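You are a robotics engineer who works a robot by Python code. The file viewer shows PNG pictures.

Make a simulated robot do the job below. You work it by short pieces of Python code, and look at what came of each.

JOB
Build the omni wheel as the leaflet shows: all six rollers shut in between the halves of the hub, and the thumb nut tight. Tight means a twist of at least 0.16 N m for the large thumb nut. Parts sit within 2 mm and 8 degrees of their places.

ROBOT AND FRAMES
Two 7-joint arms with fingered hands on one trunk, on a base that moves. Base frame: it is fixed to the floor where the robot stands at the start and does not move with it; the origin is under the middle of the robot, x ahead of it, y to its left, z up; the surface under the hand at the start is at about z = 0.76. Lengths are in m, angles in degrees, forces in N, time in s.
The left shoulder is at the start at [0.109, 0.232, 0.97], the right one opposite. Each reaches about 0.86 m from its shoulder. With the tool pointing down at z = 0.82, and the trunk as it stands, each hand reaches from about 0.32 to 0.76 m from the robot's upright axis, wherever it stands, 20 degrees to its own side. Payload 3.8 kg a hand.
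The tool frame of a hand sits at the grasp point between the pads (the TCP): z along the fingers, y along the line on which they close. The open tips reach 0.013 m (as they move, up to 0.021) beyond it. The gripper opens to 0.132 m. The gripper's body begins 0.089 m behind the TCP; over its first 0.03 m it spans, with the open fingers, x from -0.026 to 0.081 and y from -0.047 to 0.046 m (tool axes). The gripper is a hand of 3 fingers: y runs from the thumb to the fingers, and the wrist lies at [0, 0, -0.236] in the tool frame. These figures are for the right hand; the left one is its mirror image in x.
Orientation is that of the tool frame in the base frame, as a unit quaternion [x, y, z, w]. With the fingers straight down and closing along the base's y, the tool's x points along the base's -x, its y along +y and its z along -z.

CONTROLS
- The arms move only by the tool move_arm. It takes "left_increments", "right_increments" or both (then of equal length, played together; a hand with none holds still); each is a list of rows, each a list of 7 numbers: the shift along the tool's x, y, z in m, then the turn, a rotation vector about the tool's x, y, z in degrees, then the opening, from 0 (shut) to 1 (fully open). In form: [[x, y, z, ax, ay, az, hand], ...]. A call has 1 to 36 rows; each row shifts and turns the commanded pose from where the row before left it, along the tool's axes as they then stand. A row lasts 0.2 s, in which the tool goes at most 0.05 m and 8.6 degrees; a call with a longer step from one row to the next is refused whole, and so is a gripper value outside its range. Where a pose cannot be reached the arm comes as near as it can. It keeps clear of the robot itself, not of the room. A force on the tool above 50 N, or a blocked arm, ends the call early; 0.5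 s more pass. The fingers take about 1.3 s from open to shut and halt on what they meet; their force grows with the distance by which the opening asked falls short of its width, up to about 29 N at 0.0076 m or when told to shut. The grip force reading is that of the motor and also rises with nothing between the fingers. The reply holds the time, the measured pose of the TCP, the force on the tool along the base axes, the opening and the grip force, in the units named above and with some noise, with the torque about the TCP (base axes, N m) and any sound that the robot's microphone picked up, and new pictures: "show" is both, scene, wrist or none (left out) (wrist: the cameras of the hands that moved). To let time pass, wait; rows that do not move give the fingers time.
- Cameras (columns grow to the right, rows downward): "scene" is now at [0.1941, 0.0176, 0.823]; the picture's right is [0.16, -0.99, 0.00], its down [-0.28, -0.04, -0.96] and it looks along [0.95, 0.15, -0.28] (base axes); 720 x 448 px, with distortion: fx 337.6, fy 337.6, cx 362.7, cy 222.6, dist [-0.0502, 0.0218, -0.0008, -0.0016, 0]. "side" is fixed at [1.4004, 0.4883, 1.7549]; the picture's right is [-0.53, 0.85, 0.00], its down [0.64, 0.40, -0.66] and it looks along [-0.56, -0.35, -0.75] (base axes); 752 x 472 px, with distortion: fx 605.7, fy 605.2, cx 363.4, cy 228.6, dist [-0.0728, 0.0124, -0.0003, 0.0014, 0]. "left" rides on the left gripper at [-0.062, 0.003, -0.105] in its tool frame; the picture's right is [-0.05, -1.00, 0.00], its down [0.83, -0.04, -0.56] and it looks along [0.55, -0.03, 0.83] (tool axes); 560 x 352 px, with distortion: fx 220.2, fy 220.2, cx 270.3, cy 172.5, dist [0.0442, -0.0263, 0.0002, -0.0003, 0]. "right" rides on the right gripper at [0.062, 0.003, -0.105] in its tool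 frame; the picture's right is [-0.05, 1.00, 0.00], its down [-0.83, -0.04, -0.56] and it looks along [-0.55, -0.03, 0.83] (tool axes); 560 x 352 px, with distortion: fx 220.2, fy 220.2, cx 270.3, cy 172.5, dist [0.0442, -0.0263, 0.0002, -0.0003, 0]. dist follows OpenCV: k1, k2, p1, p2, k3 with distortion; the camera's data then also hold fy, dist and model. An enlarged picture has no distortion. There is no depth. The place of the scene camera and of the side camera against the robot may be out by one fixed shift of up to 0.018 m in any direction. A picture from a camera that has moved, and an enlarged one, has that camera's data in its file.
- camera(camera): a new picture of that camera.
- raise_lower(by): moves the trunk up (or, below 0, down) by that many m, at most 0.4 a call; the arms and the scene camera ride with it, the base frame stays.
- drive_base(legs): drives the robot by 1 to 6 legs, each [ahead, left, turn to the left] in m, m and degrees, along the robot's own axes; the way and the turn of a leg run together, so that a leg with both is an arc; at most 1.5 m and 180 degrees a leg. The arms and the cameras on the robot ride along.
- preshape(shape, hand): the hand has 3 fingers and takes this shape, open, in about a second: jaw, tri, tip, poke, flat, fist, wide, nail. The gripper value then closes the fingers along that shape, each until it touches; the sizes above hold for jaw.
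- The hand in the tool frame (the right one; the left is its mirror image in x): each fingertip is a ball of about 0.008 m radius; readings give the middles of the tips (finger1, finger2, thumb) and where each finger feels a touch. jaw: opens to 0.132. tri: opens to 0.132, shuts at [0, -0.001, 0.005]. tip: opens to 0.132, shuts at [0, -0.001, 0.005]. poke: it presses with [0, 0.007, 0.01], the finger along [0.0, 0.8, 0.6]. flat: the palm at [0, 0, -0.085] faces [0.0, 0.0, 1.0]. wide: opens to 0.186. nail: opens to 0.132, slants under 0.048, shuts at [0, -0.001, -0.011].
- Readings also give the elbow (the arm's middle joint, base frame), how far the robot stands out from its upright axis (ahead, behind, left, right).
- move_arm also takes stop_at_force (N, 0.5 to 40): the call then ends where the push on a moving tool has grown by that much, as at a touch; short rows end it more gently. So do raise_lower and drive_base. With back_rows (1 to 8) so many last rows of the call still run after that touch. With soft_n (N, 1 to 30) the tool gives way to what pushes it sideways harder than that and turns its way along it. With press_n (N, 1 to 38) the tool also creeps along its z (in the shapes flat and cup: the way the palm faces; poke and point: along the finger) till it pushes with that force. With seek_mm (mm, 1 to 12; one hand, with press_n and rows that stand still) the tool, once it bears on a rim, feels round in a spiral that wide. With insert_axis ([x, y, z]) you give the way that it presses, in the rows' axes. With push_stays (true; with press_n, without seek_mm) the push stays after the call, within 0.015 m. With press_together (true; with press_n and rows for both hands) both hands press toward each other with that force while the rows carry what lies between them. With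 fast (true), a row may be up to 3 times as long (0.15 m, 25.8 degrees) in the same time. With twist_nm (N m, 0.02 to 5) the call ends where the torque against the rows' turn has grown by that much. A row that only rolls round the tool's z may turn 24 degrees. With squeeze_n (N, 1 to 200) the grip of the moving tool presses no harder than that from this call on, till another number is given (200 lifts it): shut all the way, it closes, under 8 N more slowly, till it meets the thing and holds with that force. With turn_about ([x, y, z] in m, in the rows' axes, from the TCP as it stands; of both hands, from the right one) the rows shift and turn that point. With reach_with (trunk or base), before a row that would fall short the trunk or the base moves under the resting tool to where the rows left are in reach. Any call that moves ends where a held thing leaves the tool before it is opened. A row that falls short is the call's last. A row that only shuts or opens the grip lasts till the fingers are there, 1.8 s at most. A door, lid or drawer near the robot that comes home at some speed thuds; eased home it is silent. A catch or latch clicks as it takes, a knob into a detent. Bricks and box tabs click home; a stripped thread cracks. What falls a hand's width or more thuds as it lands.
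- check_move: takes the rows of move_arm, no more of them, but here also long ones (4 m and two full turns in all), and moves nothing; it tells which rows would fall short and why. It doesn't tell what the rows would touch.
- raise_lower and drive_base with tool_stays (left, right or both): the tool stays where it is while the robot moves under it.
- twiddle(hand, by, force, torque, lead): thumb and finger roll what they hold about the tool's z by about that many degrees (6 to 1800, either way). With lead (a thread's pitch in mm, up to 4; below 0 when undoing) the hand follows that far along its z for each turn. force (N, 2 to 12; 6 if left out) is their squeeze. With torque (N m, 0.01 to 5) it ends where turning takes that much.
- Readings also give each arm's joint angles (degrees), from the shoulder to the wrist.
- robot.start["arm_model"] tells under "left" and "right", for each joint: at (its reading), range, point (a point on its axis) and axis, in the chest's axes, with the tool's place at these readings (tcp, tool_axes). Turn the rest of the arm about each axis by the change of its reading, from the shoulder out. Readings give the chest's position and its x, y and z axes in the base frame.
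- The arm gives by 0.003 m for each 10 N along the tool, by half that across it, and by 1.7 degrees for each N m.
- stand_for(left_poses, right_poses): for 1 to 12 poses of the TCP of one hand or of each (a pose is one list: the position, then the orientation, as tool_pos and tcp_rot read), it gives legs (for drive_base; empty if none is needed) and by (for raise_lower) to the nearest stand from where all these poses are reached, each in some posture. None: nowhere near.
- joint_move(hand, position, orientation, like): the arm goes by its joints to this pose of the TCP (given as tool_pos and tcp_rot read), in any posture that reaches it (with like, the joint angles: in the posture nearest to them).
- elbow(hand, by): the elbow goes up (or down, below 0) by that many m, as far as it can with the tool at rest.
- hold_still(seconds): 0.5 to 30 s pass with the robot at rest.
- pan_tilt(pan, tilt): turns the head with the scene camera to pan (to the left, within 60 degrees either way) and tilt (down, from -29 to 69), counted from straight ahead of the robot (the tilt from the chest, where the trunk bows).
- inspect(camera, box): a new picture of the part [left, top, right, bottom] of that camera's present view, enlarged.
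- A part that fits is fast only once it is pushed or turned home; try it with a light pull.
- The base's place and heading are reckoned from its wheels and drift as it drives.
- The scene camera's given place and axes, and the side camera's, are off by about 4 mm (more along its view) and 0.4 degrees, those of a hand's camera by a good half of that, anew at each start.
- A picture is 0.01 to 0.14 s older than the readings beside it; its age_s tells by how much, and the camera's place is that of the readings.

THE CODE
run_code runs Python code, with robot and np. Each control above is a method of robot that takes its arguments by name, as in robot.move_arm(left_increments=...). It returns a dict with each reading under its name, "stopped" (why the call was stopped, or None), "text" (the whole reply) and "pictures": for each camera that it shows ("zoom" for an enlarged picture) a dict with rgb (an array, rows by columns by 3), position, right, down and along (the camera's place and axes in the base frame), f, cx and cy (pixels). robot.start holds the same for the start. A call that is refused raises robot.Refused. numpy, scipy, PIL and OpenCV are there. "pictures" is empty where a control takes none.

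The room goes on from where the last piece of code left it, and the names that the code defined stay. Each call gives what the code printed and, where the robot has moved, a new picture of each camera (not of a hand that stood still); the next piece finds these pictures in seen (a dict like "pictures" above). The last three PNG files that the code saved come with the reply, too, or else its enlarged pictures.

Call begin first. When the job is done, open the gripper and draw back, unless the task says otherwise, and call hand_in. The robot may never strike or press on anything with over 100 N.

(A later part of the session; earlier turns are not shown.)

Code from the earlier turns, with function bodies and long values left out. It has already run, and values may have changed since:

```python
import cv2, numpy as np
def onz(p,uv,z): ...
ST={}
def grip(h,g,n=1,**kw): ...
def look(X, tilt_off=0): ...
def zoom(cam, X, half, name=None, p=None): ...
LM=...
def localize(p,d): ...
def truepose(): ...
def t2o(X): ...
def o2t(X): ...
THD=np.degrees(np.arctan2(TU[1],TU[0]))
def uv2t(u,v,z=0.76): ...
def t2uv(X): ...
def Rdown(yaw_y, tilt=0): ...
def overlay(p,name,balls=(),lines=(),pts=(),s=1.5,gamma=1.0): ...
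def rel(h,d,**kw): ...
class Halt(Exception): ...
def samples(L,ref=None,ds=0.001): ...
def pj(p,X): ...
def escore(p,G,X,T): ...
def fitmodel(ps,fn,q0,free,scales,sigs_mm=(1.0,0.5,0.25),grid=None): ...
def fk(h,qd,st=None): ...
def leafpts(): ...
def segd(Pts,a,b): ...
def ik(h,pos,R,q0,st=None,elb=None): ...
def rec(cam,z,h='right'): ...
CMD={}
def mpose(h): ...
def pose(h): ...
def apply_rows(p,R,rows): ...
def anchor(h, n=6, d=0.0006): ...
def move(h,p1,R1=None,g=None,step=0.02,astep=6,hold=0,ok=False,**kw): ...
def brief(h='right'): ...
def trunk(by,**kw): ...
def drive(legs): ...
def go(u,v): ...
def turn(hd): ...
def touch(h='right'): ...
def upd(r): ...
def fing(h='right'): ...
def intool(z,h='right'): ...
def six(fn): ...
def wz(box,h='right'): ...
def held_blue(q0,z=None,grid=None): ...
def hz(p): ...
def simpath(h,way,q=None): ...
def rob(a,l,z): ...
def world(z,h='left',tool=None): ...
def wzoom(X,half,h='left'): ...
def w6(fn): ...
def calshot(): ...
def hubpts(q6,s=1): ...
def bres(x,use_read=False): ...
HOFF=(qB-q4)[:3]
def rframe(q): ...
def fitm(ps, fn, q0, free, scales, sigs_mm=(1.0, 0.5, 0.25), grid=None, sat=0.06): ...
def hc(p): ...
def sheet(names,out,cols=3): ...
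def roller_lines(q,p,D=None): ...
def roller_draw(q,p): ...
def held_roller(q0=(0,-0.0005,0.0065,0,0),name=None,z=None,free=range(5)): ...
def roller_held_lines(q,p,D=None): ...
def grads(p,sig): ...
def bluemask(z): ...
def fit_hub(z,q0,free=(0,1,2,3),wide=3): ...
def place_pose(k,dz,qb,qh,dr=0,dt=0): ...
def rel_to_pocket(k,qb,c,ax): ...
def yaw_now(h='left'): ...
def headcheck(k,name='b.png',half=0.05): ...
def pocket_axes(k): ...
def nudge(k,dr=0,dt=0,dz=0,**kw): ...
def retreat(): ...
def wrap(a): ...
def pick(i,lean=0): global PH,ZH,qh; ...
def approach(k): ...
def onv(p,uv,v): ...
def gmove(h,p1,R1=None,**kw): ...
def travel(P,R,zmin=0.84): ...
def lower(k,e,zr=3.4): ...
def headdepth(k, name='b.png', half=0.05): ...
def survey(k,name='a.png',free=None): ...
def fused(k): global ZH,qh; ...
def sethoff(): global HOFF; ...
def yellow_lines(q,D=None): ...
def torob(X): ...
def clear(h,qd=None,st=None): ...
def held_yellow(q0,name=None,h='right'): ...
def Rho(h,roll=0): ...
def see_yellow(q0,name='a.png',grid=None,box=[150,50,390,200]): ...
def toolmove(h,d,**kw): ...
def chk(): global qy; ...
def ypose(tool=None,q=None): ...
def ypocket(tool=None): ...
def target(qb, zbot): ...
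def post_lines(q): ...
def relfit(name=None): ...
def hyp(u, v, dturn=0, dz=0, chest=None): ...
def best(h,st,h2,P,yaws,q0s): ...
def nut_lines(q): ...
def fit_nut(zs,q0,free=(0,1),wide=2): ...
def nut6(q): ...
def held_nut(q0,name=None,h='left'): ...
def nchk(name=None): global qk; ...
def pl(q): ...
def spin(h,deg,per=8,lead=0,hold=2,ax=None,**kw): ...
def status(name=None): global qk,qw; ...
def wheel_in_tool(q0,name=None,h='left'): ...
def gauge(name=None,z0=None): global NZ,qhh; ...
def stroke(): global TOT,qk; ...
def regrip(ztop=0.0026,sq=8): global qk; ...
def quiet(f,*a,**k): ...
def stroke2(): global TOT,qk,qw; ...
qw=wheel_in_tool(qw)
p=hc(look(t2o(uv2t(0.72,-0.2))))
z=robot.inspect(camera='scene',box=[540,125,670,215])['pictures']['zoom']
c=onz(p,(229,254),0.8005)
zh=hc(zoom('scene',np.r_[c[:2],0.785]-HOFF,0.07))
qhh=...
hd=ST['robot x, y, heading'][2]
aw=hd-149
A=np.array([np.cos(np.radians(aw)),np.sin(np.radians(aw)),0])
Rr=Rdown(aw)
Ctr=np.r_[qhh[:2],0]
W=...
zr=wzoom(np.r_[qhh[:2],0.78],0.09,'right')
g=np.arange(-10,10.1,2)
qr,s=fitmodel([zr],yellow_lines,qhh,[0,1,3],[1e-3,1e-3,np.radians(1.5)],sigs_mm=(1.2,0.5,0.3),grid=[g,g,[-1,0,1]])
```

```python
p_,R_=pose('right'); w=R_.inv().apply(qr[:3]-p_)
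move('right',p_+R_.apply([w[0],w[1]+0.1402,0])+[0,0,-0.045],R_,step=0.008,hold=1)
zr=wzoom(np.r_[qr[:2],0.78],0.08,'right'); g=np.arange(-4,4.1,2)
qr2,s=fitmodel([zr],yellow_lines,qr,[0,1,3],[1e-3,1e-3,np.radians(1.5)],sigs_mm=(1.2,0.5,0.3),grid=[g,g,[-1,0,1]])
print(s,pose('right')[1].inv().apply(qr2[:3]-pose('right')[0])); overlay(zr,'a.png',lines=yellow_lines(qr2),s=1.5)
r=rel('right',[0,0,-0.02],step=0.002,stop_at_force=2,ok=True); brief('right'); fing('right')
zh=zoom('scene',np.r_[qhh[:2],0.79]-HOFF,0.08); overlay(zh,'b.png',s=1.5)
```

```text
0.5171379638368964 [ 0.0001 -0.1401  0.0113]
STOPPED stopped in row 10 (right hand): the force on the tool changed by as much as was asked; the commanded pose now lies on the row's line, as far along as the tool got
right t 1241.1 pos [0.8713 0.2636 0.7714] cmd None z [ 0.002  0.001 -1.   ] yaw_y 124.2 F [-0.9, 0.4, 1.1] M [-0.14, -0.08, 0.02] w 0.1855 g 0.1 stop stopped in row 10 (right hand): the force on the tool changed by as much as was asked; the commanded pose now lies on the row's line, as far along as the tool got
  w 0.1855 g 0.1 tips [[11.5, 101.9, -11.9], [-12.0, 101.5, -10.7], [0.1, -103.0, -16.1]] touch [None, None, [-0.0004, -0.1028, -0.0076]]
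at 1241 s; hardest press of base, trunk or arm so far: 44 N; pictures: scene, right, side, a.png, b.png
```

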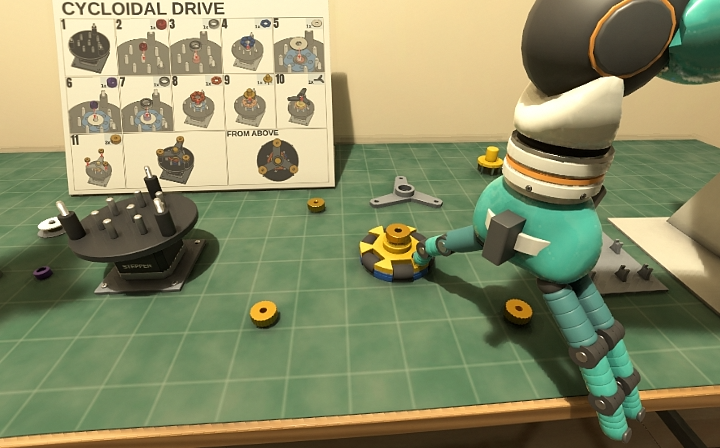

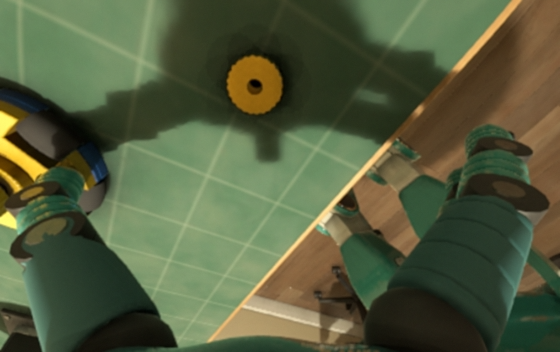

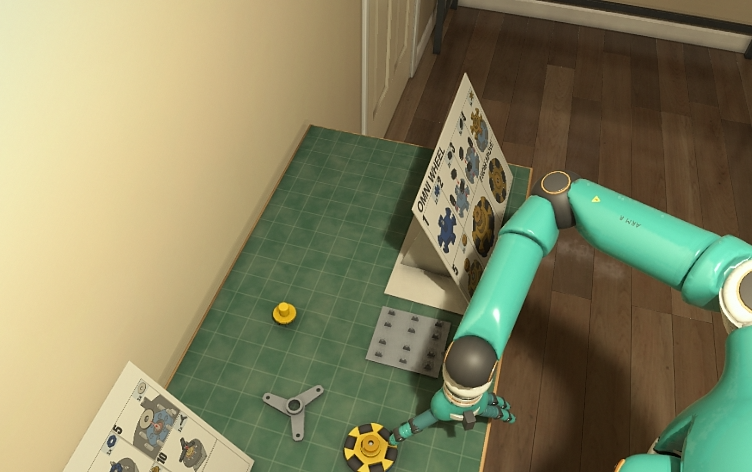

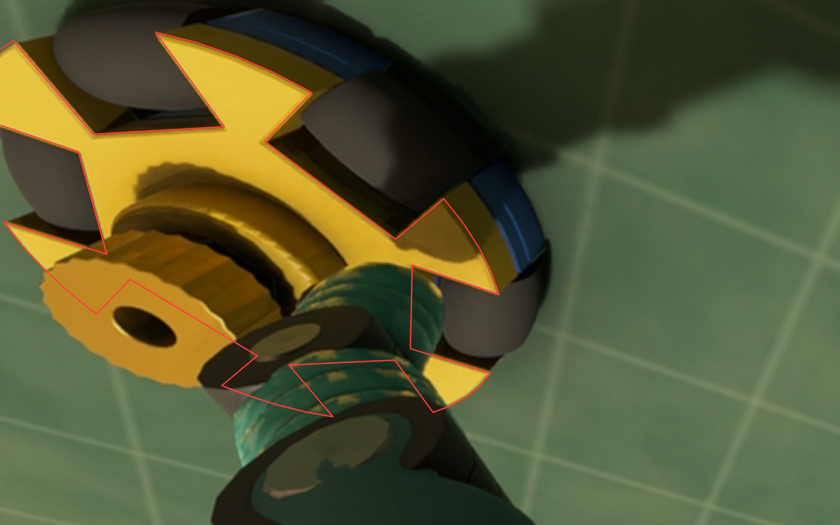

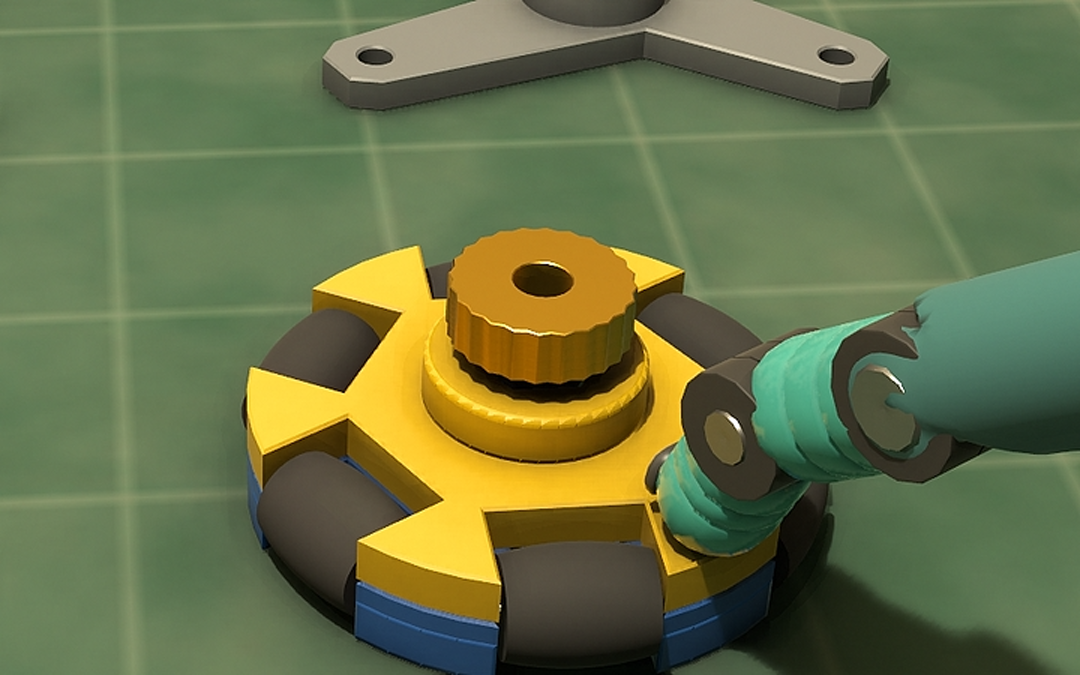

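```python
r=upd(robot.move_arm(right_increments=[[0,0,0,0,0,0,1.0]]*8,press_n=8,push_stays=True)); CMD['right']=None
brief('right'); fing('right'); print(ST['right_mean force'])
gauge()
Rl=Rdown(hd+130)
cl=np.array([qhh[0],qhh[1]])
W=[(np.r_[cl,0.90]+rob(0,0.12,0)-rob(0,0,0),Rl),(np.r_[cl,0.84],Rl),(np.r_[cl,0.803],Rl)]
simpath('left',W)
gmove('left',*W[0],step=0.025,seg=0.05,stop_at_force=8)
gmove('left',*W[1],step=0.015,seg=0.04,stop_at_force=5); anchor('left',4)
brief('left'); brief('right')
qw=wheel_in_tool(qhh,'a.png')
```

```text
right t 1243.0 pos [0.8713 0.2618 0.7686] cmd None z [ 0.014 -0.017 -1.   ] yaw_y 124.1 F [-1.7, 2.0, 8.2] M [-0.66, -0.48, -0.09] w 0.1855 g 0.0 stop None
  w 0.1855 g 0.0 tips [[11.5, 101.9, -11.9], [-12.0, 101.5, -10.7], [-0.1, -101.9, -15.9]] touch [None, None, [0.0003, -0.1027, -0.0092]]
[-0.58, 0.32, 5.33]
gauge wheel [0.9539 0.1438] 34.2 s 0.61 nut top over yellow bottom 28.52 s 0.61
 -> [ 0.898 -0.177  0.9  ] err 0.0 clear 0.268 [  85.   34.  -55.   86. -106.  101.   15.] elbow [ 1.15 -0.02  1.09]
 -> [ 0.778 -0.178  0.84 ] err 0.0 clear 0.251 [  89.   13.  -61.   64. -112.   93.   15.] elbow [ 1.03 -0.02  1.07]
 -> [ 0.778 -0.178  0.803] err 0.0 clear 0.233 [  86.   12.  -63.   61. -114.   90.   13.] elbow [ 1.03 -0.02  1.05]
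min clearance 0.287
min clearance 0.266
left t 1268.8 pos [0.9541 0.1439 0.8392] cmd [0.9545 0.1437 0.8384] z [ 0.003  0.001 -1.   ] yaw_y 43.0 F [-0.4, 0.9, -1.0] M [0.01, -0.02, -0.02] w 0.0399 g 0.1 stop None
right t 1268.8 pos [0.8725 0.2609 0.7673] cmd None z [ 0.017 -0.02  -1.   ] yaw_y 124.1 F [0.0, 1.1, 8.4] M [-0.67, -0.44, -0.05] w 0.1858 g 0.0 stop None
wheel [0.9513 0.1445 0.7721] 34.59 s 0.79 in tool [ 2.79 -1.99 66.35]
at 1269 s; hardest press of base, trunk or arm so far: 44 N; pictures: scene, right, left, side, a.png
```

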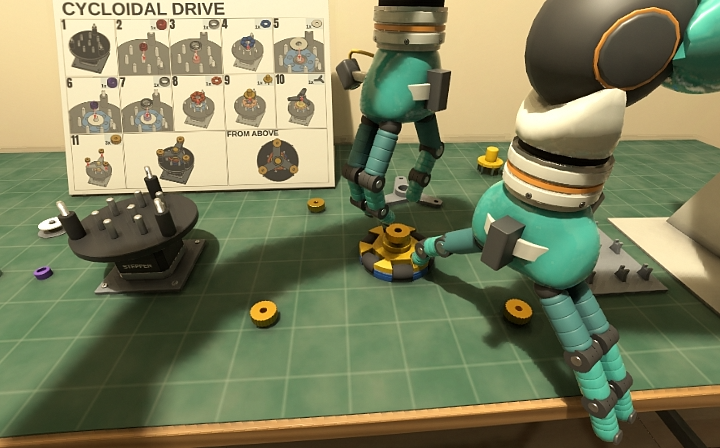

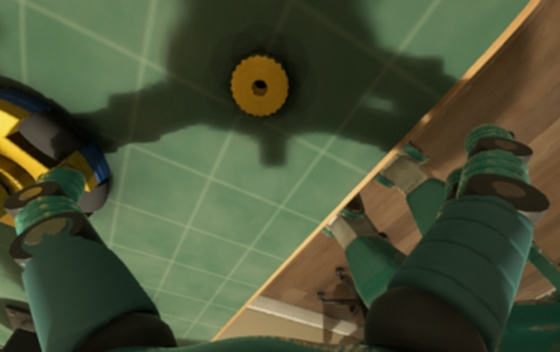

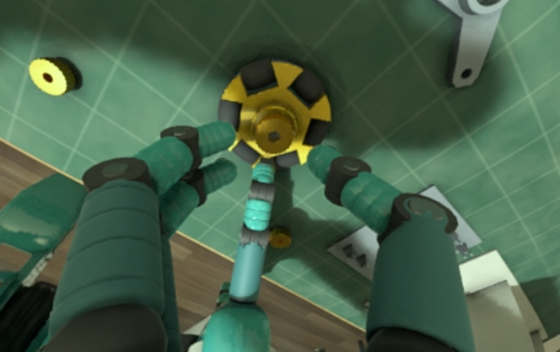

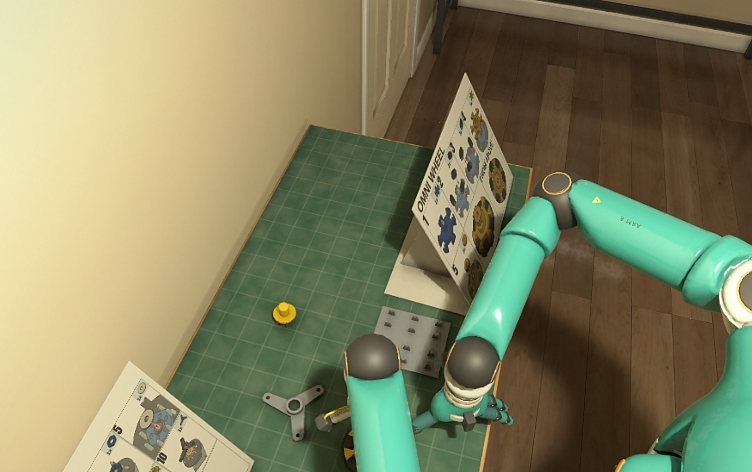

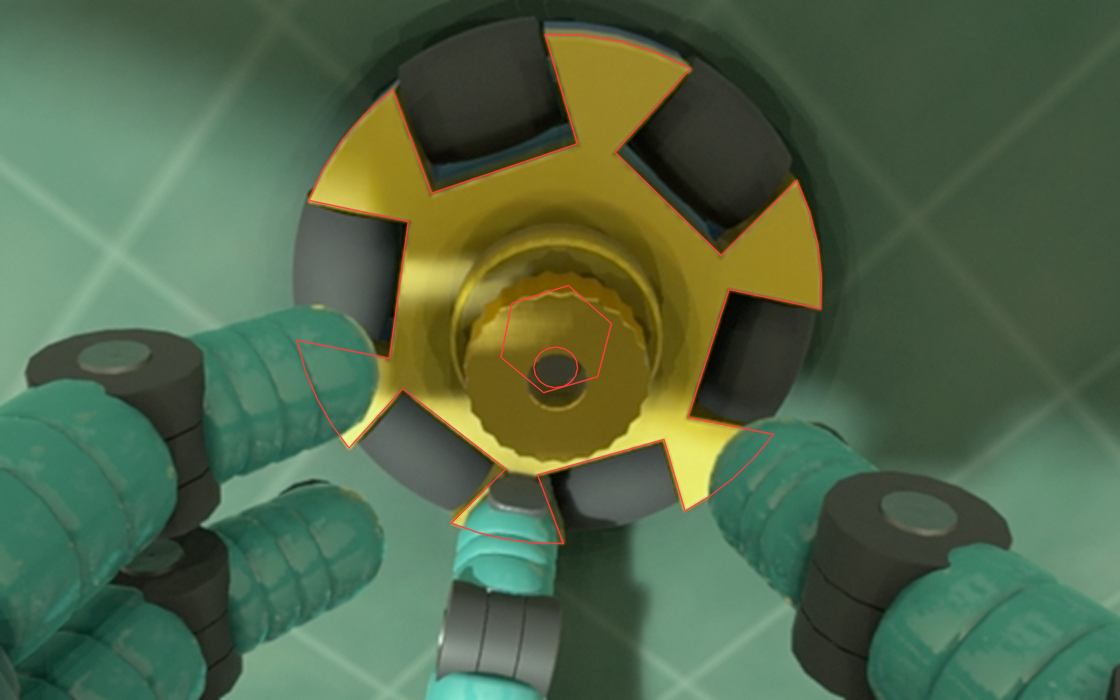

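```python
p_,R_=pose('left')
move('left',p_+R_.apply([0.0018,-0.0031,0.030]),R_,step=0.005,hold=1,stop_at_force=4)
grip('left',0.27,2)
qk=held_nut([0.001,0.0011,0.0075,0,0])
p_,R_=pose('left'); d=qk[:3]-[0.001,0.0011,0.0028]
move('left',p_+R_.apply(d),R_,step=0.002,hold=2,stop_at_force=4); qk[:3]-=d
qk=held_nut(qk,'a.png')
def torque(n=8):
    M=[];F=[];Mr=[];Fr=[]
    for i in range(n):
        r=upd(robot.hold_still(seconds=0.5)); M.append(r['left_moment']);F.append(r['left_mean force']);Fr.append(r['right_mean force'])
    return np.mean(M,0),np.mean(F,0),np.mean(Fr,0)
M0,F0,Fr0=torque(16); print('baseline',M0,F0,Fr0,touch('left'))
zh=zoom('scene',np.r_[qhh[:2],0.79]-HOFF,0.06); overlay(zh,'b.png',s=1.5)
```

```text
t 1271.7 nut in left [1.15 0.08 7.54] [ 0.9 -3. ] s 0.60 w 0.0338 g 0.0
t 1272.9 nut in left [1.75 1.3  4.34] [ 0.6 -1.7] s 0.59 w 0.0344 g 0.1
baseline [-0.0037 -0.0013  0.01  ] [ 0.1156 -0.0612 -0.0087] [-0.2819  0.1394  8.1988] None
at 1281 s; hardest press of base, trunk or arm so far: 44 N; pictures: scene, left, side, a.png, b.png
```

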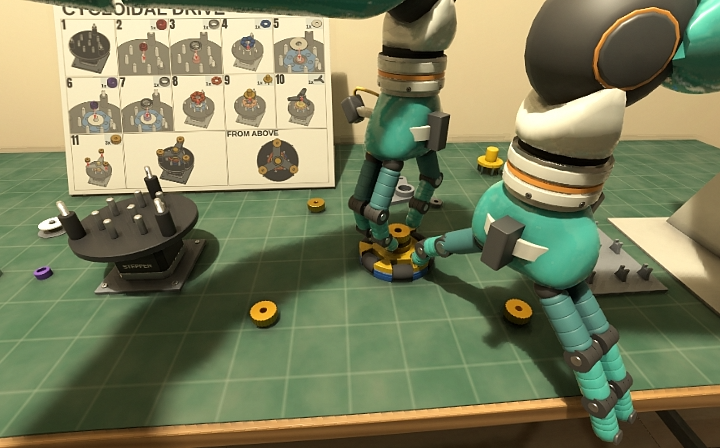

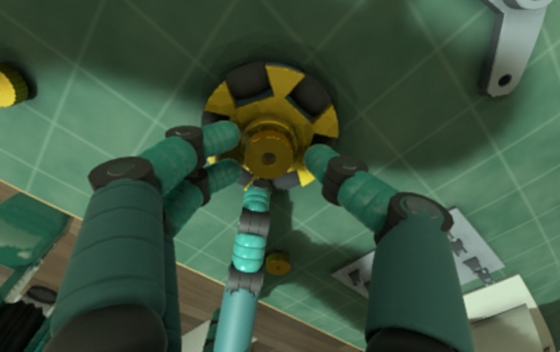

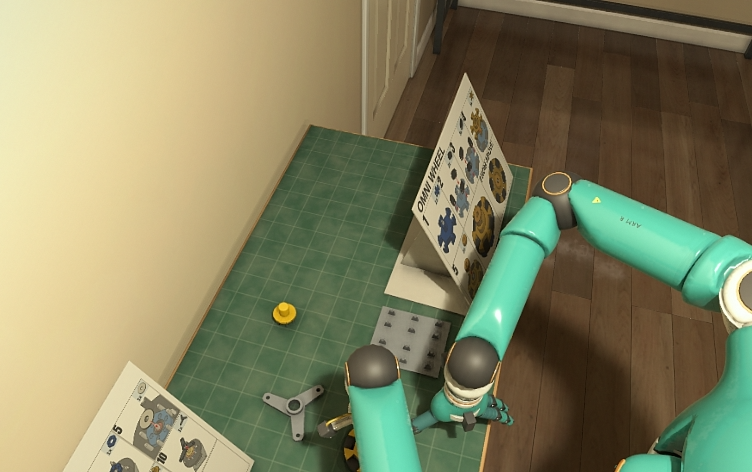

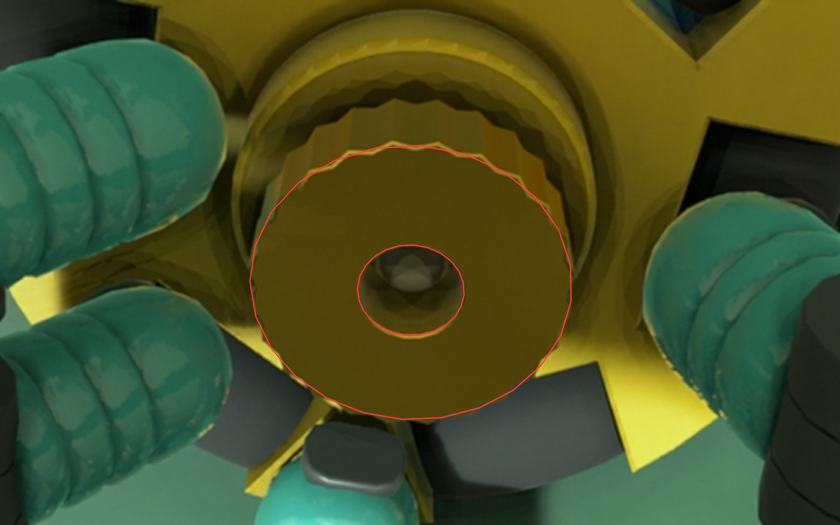

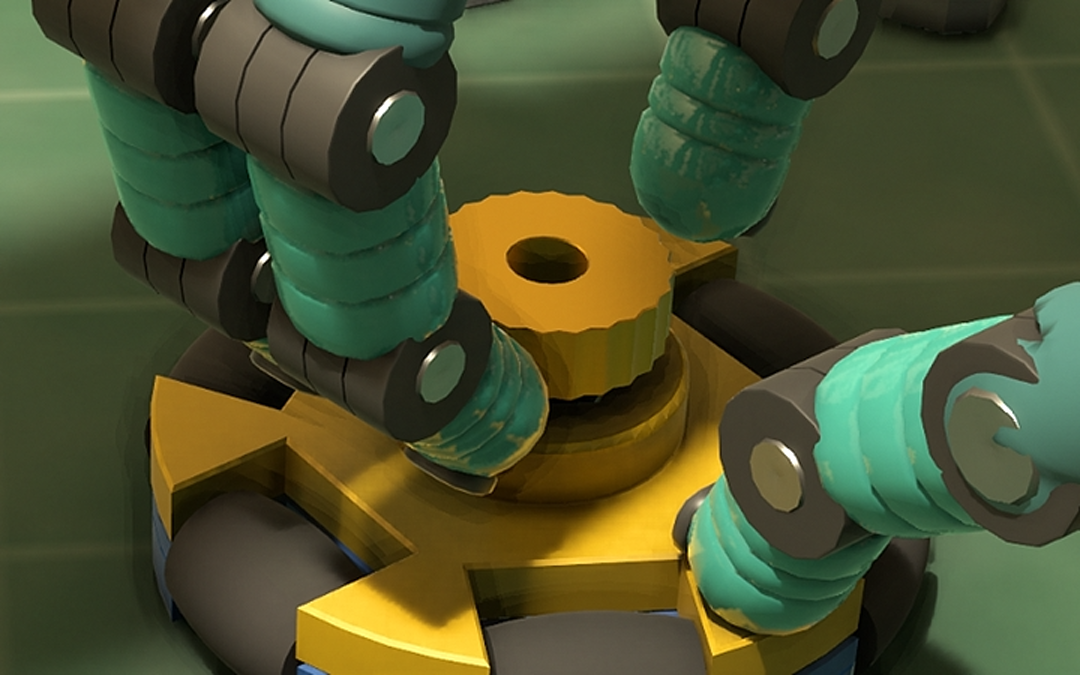

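```python
p_,R_=pose('left'); move('left',p_+R_.apply([0.0006,0,0.0016]),R_,step=0.002,hold=2)
grip('left',0.08,1,squeeze_n=15); grip('left',0.08,3); qk=held_nut([0.001,0.0011,0.0025,0,0]); fing('left')
M1,F1,Fr1=torque(8); print('gripped',M1,F1,Fr1)
def knurl(q):
    t=q[3]+np.arange(49)*np.pi/24; r=np.where(np.arange(49)%2==0,0.0141,0.0135)
    P=np.c_[q[0]+r*np.cos(t),q[1]+r*np.sin(t),q[2]+0*t]
    return [P[i:i+2] for i in range(48)]
KN=None
def angles(name=None):
    # angle of the knurl (mod 15) and of the wheel (mod 60), head camera
    global KN
    z=hc(zoom('scene',np.r_[qhh[:2],0.79]-HOFF,0.055))
    q,s=fitmodel([z],yellow_lines,qhh,[0,1,3],[1e-3,1e-3,np.radians(1.5)],sigs_mm=(0.8,0.3,0.15),grid=[[-2,0,2],[-2,0,2],np.arange(-8,8,1.5)]); qhh[:]=q
    n,s2=fitmodel([z],nut_lines,[q[0],q[1],0.8003,0.0138,0.00458],[0,1],[1e-3]*2,sigs_mm=(0.4,0.2))
    k,s3=fitmodel([z],knurl,[n[0],n[1],n[2],0],[3],[np.radians(3)],sigs_mm=(0.15,0.1),grid=[np.arange(0,5,0.25)])
    if name: overlay(z,name,lines=yellow_lines(q)+knurl(k),s=1.5)
    return np.degrees(q[3]),np.degrees(k[3]-q[3])%15,q[:2].copy()
print(angles('a.png'))
def step(deg,n=6):
    quiet(spin,'left',deg,per=1,hold=0,twist_nm=0.2)
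    m1=ST['left_moment'][2]; M,F,Fr=torque(n); a=angles('b.png')
    print('yaw %.1f'%yaw_now('left'),'Mz first %.2f mean %.3f'%(m1,M[2]-M0[2]),'F',F.round(1),'Fr',Fr.round(1),'wheel %.1f knurl-wheel %.1f'%a[:2],a[2],'w',ST['left_width'],ST['stopped'] or '')
    return M[2]-M0[2]
for i in range(5):
    if step(3)>0.17: break
fing('left')
```

```text
t 1283.6 nut in left [1.95 0.96 3.28] [-1.4 -1. ] s 0.53 w 0.0203 g 10.7
  w 0.0203 g 10.7 tips [[-11.7, 17.6, 4.4], [12.3, 17.6, 5.2], [1.1, -18.6, 4.0]] touch [[-0.0077, 0.0122, 0.0053], [0.0086, 0.0126, 0.0047], [-0.001, -0.0125, 0.0043]]
gripped [ 0.0013 -0.005   0.0025] [-0.4388  0.3663 -0.0125] [-0.2825  0.23    8.0325]
(np.float64(34.066887192034194), np.float64(1.6378003079658043), array([0.9542, 0.1438]))
yaw 40.3 Mz first 0.05 mean 0.030 F [-0.5 -0.8  0. ] Fr [-0.2  0.3  7.9] wheel 33.7 knurl-wheel 1.5 [0.9543 0.1441] w 0.0199 
yaw 37.3 Mz first 0.12 mean 0.082 F [-1.2 -1.   0.1] Fr [0.4 0.4 7.6] wheel 32.3 knurl-wheel 2.9 [0.9539 0.1436] w 0.0199 
yaw 34.1 Mz first 0.14 mean 0.080 F [-1.5  0.2  0.1] Fr [1.5 0.1 7.7] wheel 29.8 knurl-wheel 0.8 [0.9535 0.143 ] w 0.0199 
yaw 31.1 Mz first 0.13 mean 0.115 F [-2.9 -1.2 -0. ] Fr [1.3 0.3 7.8] wheel 29.9 knurl-wheel 1.0 [0.9531 0.1432] w 0.0199 
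yaw 28.0 Mz first 0.13 mean 0.140 F [-3.2 -1.4  0.1] Fr [1.2 0.5 8.1] wheel 29.6 knurl-wheel 14.2 [0.9531 0.1433] w 0.0199 
  w 0.0199 g 15.5 tips [[-12.4, 16.6, 4.2], [11.5, 16.2, 4.7], [-0.1, -17.8, 4.1]] touch [[-0.0082, 0.0113, 0.0045], [0.0097, 0.0123, 0.0049], [-0.0005, -0.0113, 0.0047]]
at 1308 s; hardest press of base, trunk or arm so far: 44 N; pictures: scene, left, side, a.png, b.png
```

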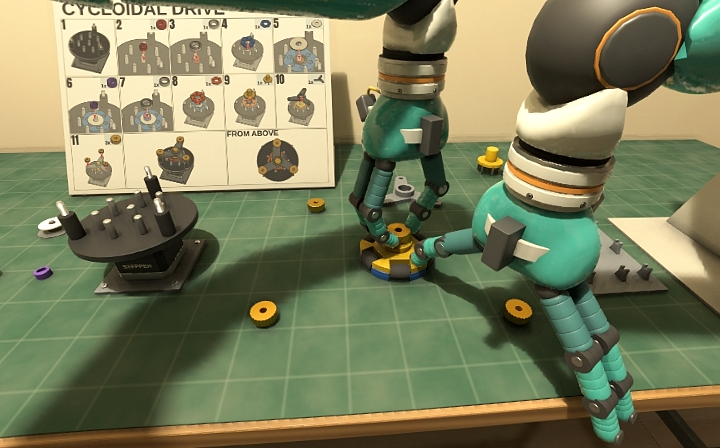

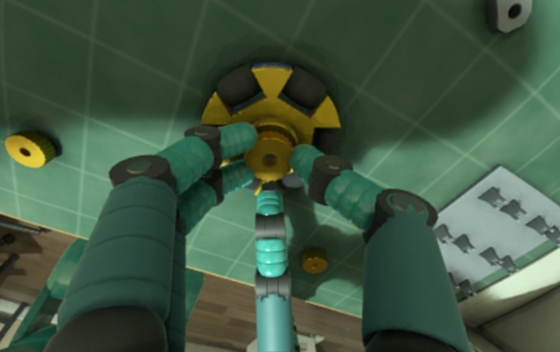

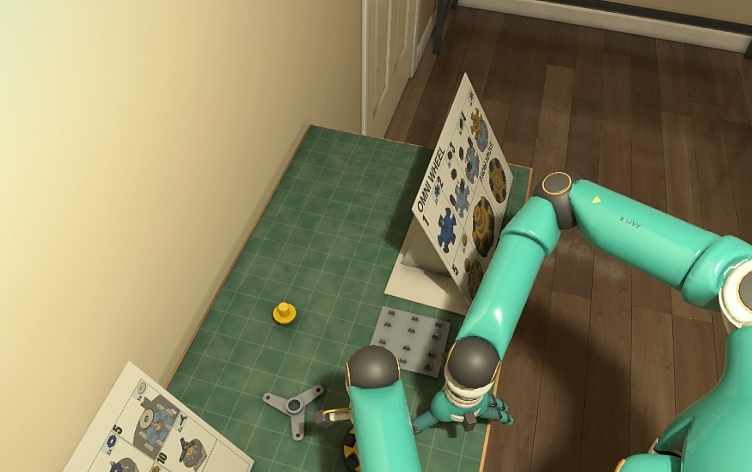

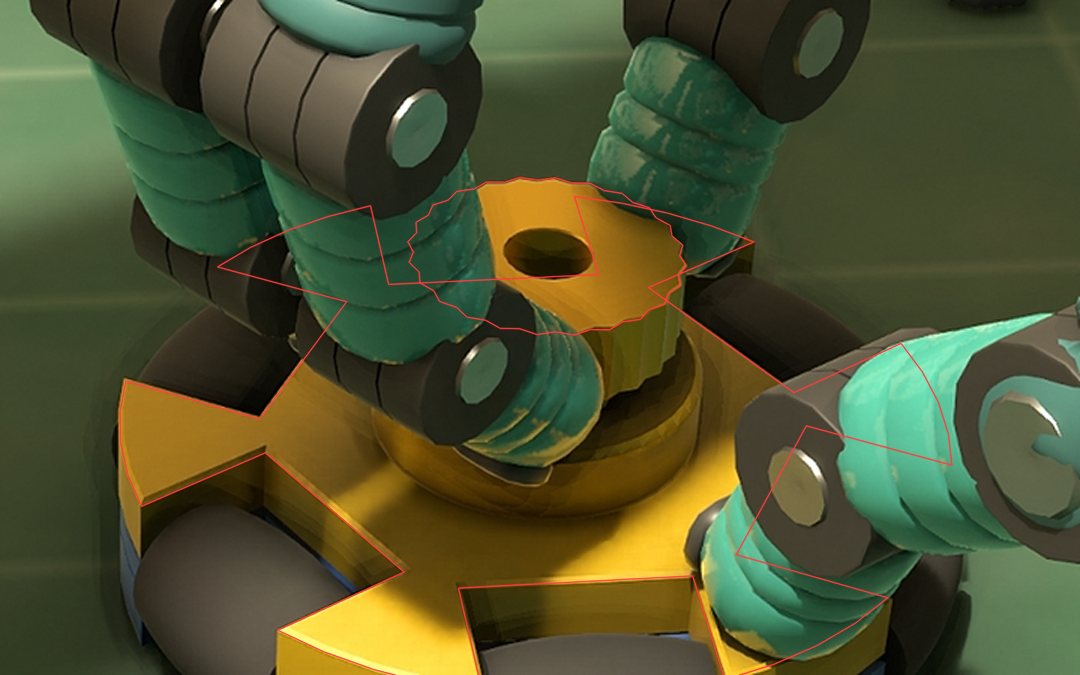

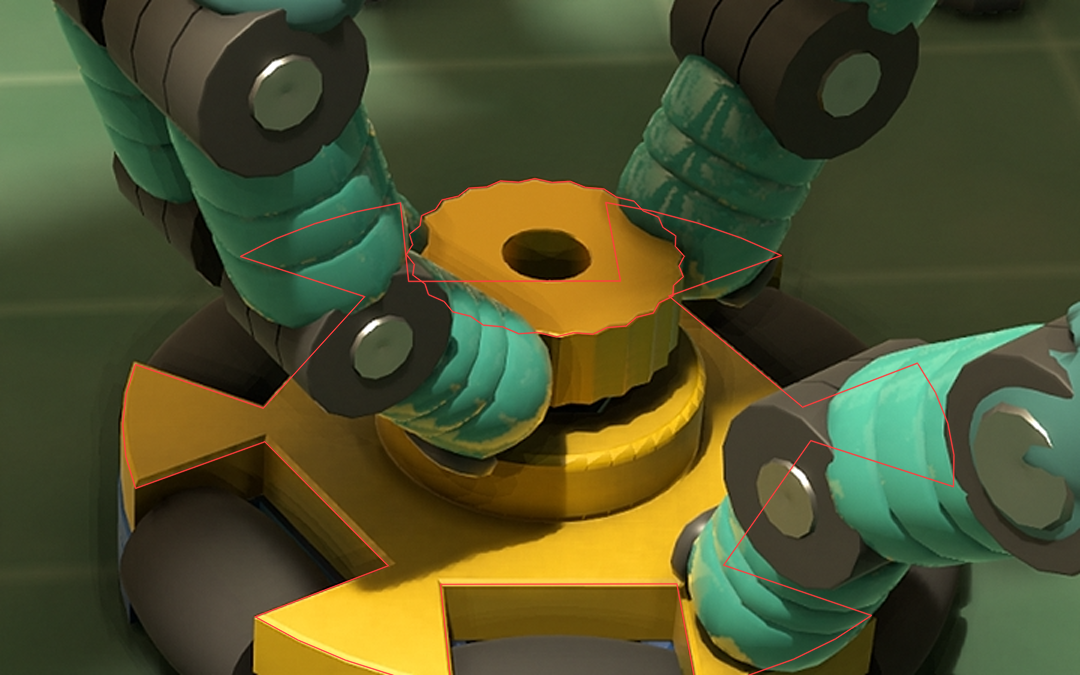

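```python
for i in range(8):
    if step(3)>0.245: break
fing('left'); print(ST.get('heard'),'heard' in r)
qk=held_nut(qk,'a.png')
```

```text
yaw 25.2 Mz first 0.18 mean 0.157 F [-2.4 -1.5  0. ] Fr [1.  0.9 8.2] wheel 28.9 knurl-wheel 14.7 [0.9527 0.1432] w 0.0199 
yaw 22.2 Mz first 0.16 mean 0.085 F [-2.  -1.6  0.2] Fr [1.6 1.4 7.7] wheel 26.1 knurl-wheel 13.7 [0.9527 0.1435] w 0.0201 
yaw 19.1 Mz first 0.12 mean 0.160 F [-3.2 -2.4  0.1] Fr [1.7 1.5 8. ] wheel 25.7 knurl-wheel 13.7 [0.9525 0.1434] w 0.0197 
yaw 16.5 Mz first 0.20 mean 0.155 F [-3.3 -2.  -0.1] Fr [1.9 1.8 7.7] wheel 25.1 knurl-wheel 11.0 [0.9523 0.1435] w 0.0198 
yaw 13.2 Mz first 0.17 mean 0.192 F [-3.3 -1.7  0.1] Fr [1.5 1.8 7.8] wheel 25.2 knurl-wheel 9.3 [0.9523 0.1431] w 0.0195 
yaw 10.4 Mz first 0.19 mean 0.210 F [-4.5 -1.9 -0. ] Fr [2.1 1.8 7.8] wheel 23.4 knurl-wheel 9.3 [0.9517 0.1433] w 0.02 
yaw 7.4 Mz first 0.22 mean 0.218 F [-5.  -2.4 -0. ] Fr [2.3 2.  8. ] wheel 22.1 knurl-wheel 7.3 [0.9517 0.143 ] w 0.02 
yaw 4.4 Mz first 0.24 mean 0.233 F [-5.1 -2.2 -0. ] Fr [2.4 2.3 8. ] wheel 21.6 knurl-wheel 6.3 [0.9516 0.143 ] w 0.0215 
  w 0.0215 g 15.1 tips [[-12.1, 15.5, 3.9], [12.6, 15.6, 5.0], [-0.1, -19.5, 2.8]] touch [[-0.0087, 0.0103, 0.0039], [0.0086, 0.0123, 0.0047], [0.0016, -0.0129, 0.0037]]
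thud, thud, thud False
t 1339.2 nut in left [1.04 0.38 1.65] [ 4.  -0.7] s 0.59 w 0.0215 g 15.1
at 1339 s; hardest press of base, trunk or arm so far: 44 N; pictures: scene, left, side, b.png, a.png
```

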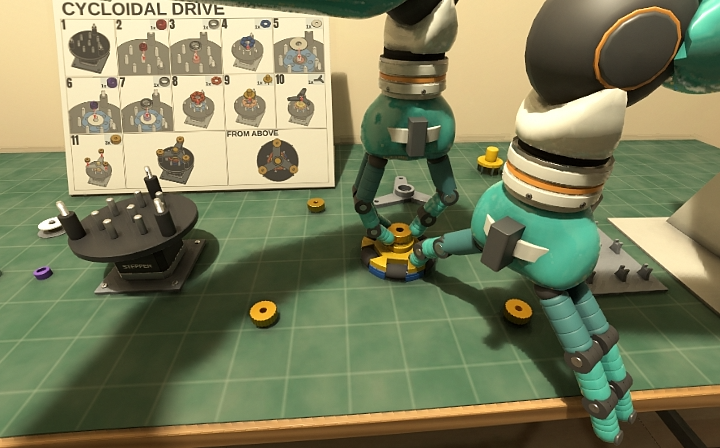

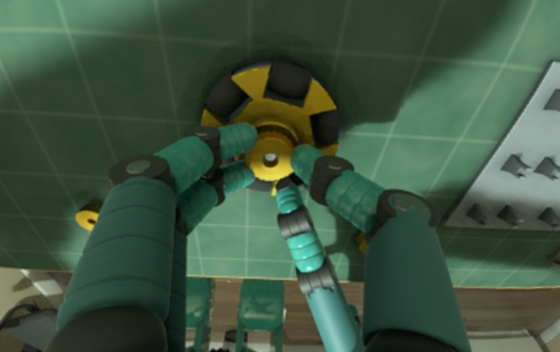

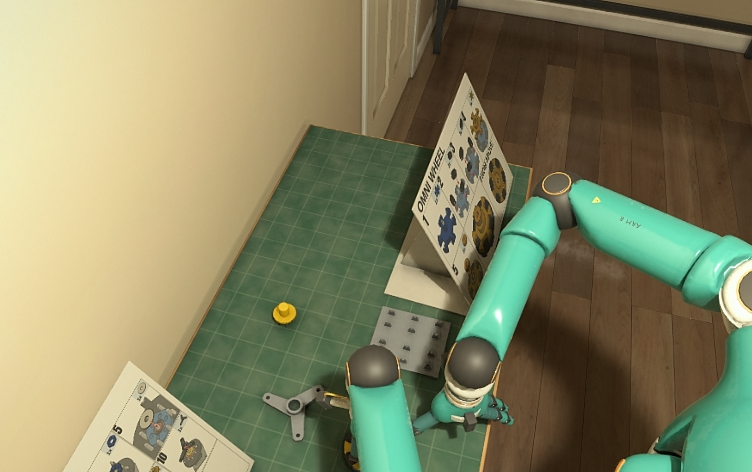

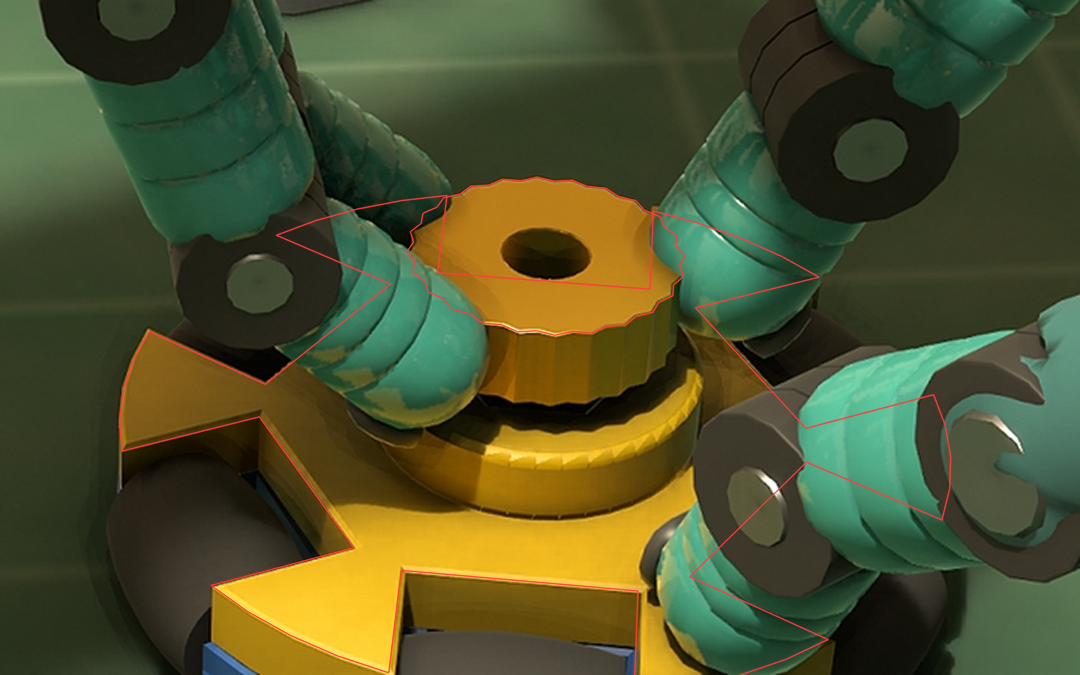

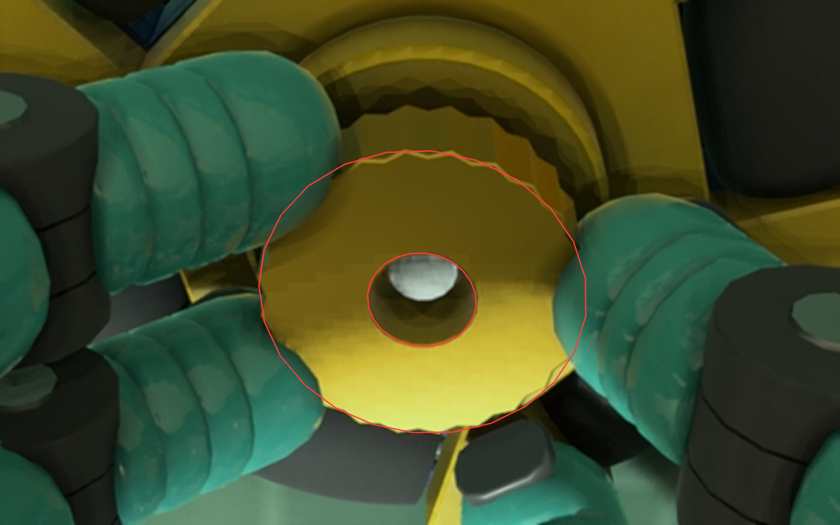

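```python
ST.pop('heard',None)
for i in range(2):
    if step(2.5,8)>0.245: break
print('heard',ST.get('heard'))
for g in (0.15,0.2,0.29): grip('left',g,1)
grip('left',0.29,2)
print('released',angles('a.png'),angles(),torque(4)); 
CMD['left']=None; rel('left',[0,0,0.035],step=0.006,hold=1,stop_at_force=5)
print('lifted',angles('a.png'),angles()); gauge('b.png')
```

```text
yaw 1.9 Mz first 0.21 mean 0.235 F [-5.  -2.2  0.1] Fr [2.3 2.2 7.9] wheel 21.2 knurl-wheel 3.8 [0.9516 0.1432] w 0.0205 
yaw -0.6 Mz first 0.23 mean 0.212 F [-4.8 -0.3  0.1] Fr [3.2 1.6 7.7] wheel 20.9 knurl-wheel 4.2 [0.9516 0.1428] w 0.0208 
heard None
released (np.float64(20.264295998543442), np.float64(5.601329001456559), array([0.9508, 0.1425])) (np.float64(19.7877226740588), np.float64(6.462277325941201), array([0.9507, 0.1426])) (array([ 0.    , -0.0125, -0.0025]), array([-0.03, -0.1 ,  0.04]), array([2.3425, 1.6825, 7.815 ]))
lifted (np.float64(19.53813670539266), np.float64(6.742332044607341), array([0.9505, 0.1427])) (np.float64(19.609605710353517), np.float64(6.5325817896464855), array([0.9506, 0.1428]))
gauge wheel [0.9505 0.1428] 19.6 s 0.58 nut top over yellow bottom 28.55 s 0.75
at 1357 s; hardest press of base, trunk or arm so far: 44 N; pictures: scene, left, side, a.png, b.png
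```

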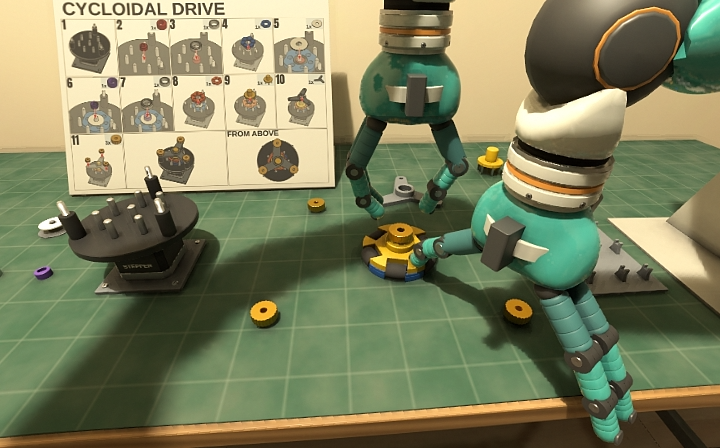

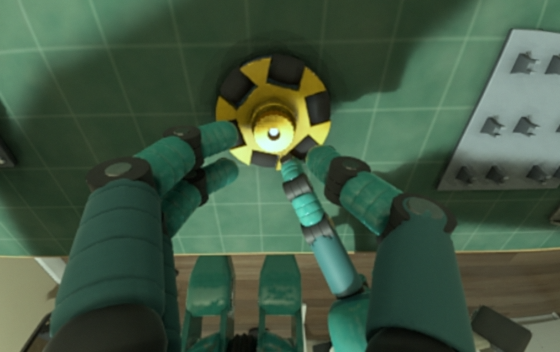

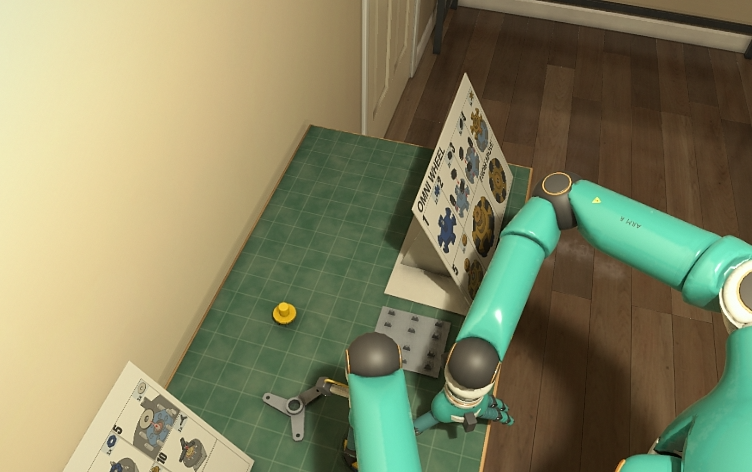

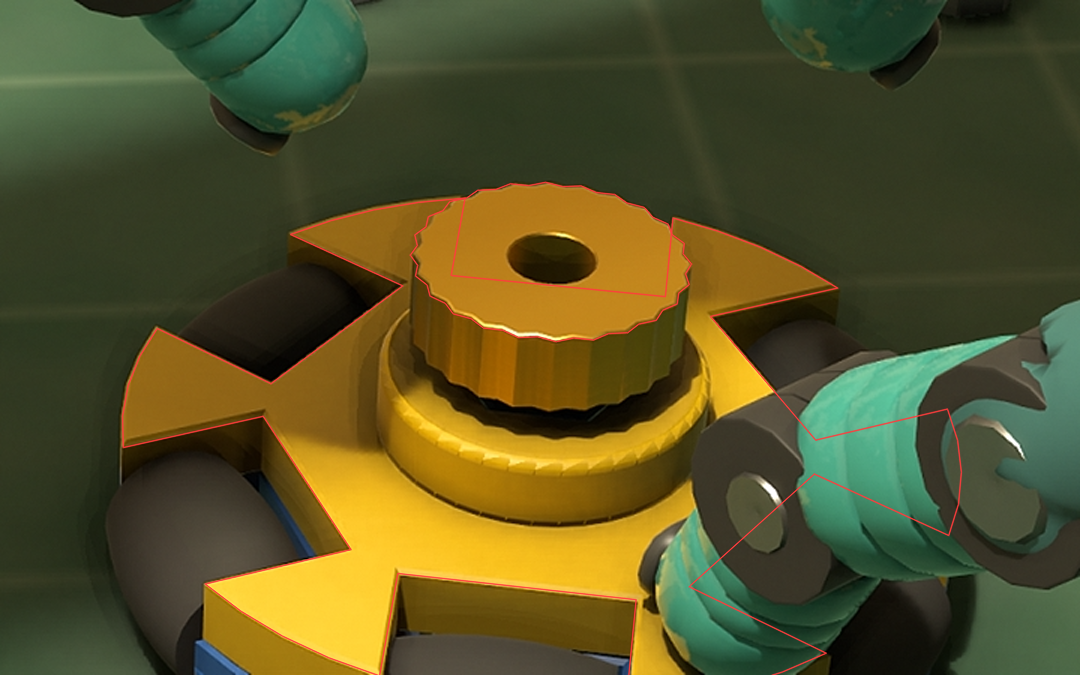

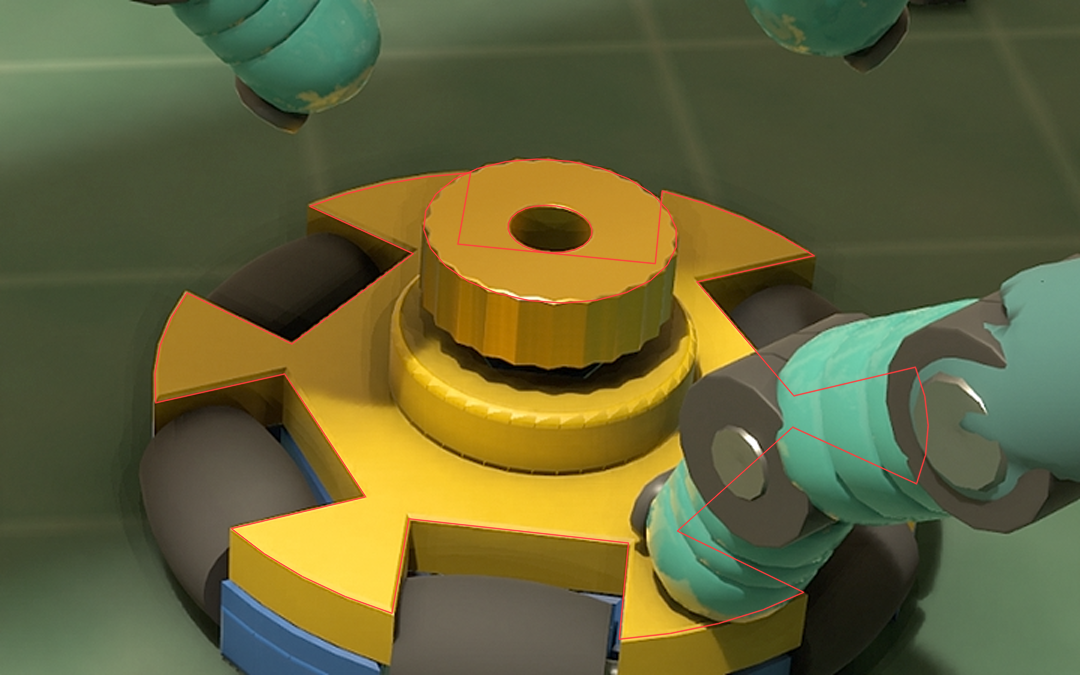

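```python
CMD['right']=None
rel('right',[0,0,0.016],step=0.004,hold=2)
a_=angles(); print(a_)
aw2=np.degrees(qhh[3])+30+60*round((aw-np.degrees(qhh[3])-30)/60); print(aw,aw2)
A2=np.array([np.cos(np.radians(aw2+3)),np.sin(np.radians(aw2+3)),0])
zr=wzoom(np.r_[qr[:2],0.78],0.08,'right'); g=np.arange(-6,6.1,2)
qr2,s=fitmodel([zr],yellow_lines,[qr[0]-0.003,qr[1]-0.001,qr[2],qhh[3]],[0,1,3],[1e-3,1e-3,np.radians(1.5)],sigs_mm=(1.2,0.5,0.3),grid=[g,g,[-1,0,1]])
print(qr2[:2],np.degrees(qr2[3]),s)
# thumb on the spoke, hand left where it is in yaw
tip=np.r_[qr2[:2],0]+0.0385*np.array([np.cos(np.radians(aw2)),np.sin(np.radians(aw2)),0])
Pt=tip+0.1022*A+[0,0,0.783]
print(simpath('right',[(Pt,Rr)]))
move('right',Pt,Rr,step=0.004,hold=1)
r=rel('right',[0,0,-0.02],step=0.002,stop_at_force=2,ok=True)
r=upd(robot.move_arm(right_increments=[[0,0,0,0,0,0,1.0]]*8,press_n=12,push_stays=True)); CMD['right']=None
brief('right'); fing('right'); print(angles('a.png'))
```

```text
(np.float64(20.112026961337765), np.float64(5.8004730386622345), array([0.9503, 0.1431]))
-235.8 -249.88797303866224
[0.9487 0.1449] 20.29914510446091 0.456744135626466
 -> [ 0.708 -0.052  0.783] err 0.0 clear 0.140 [  78.   54.  -79.  117. -108.   78.   50.] elbow [0.43 0.02 1.09]
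[  78.3371   54.4432  -78.99    116.6015 -108.3657   77.9073   49.6024]
STOPPED stopped in row 9 (right hand): the force on the tool changed by as much as was asked; the commanded pose now lies on the row's line, as far along as the tool got
right t 1363.7 pos [0.8779 0.2646 0.7662] cmd None z [ 0.023 -0.028 -0.999] yaw_y 124.1 F [-2.5, 1.4, 10.2] M [-0.89, -0.63, -0.13] w 0.1858 g 0.1 stop None
  w 0.1858 g 0.1 tips [[11.5, 101.9, -11.9], [-12.0, 101.5, -10.7], [0.1, -103.3, -16.0]] touch [None, None, [-0.0003, -0.1034, -0.0101]]
(np.float64(19.552159938606618), np.float64(6.660340061393384), array([0.951 , 0.1426]))
at 1364 s; hardest press of base, trunk or arm so far: 44 N; pictures: scene, right, side, a.png
```

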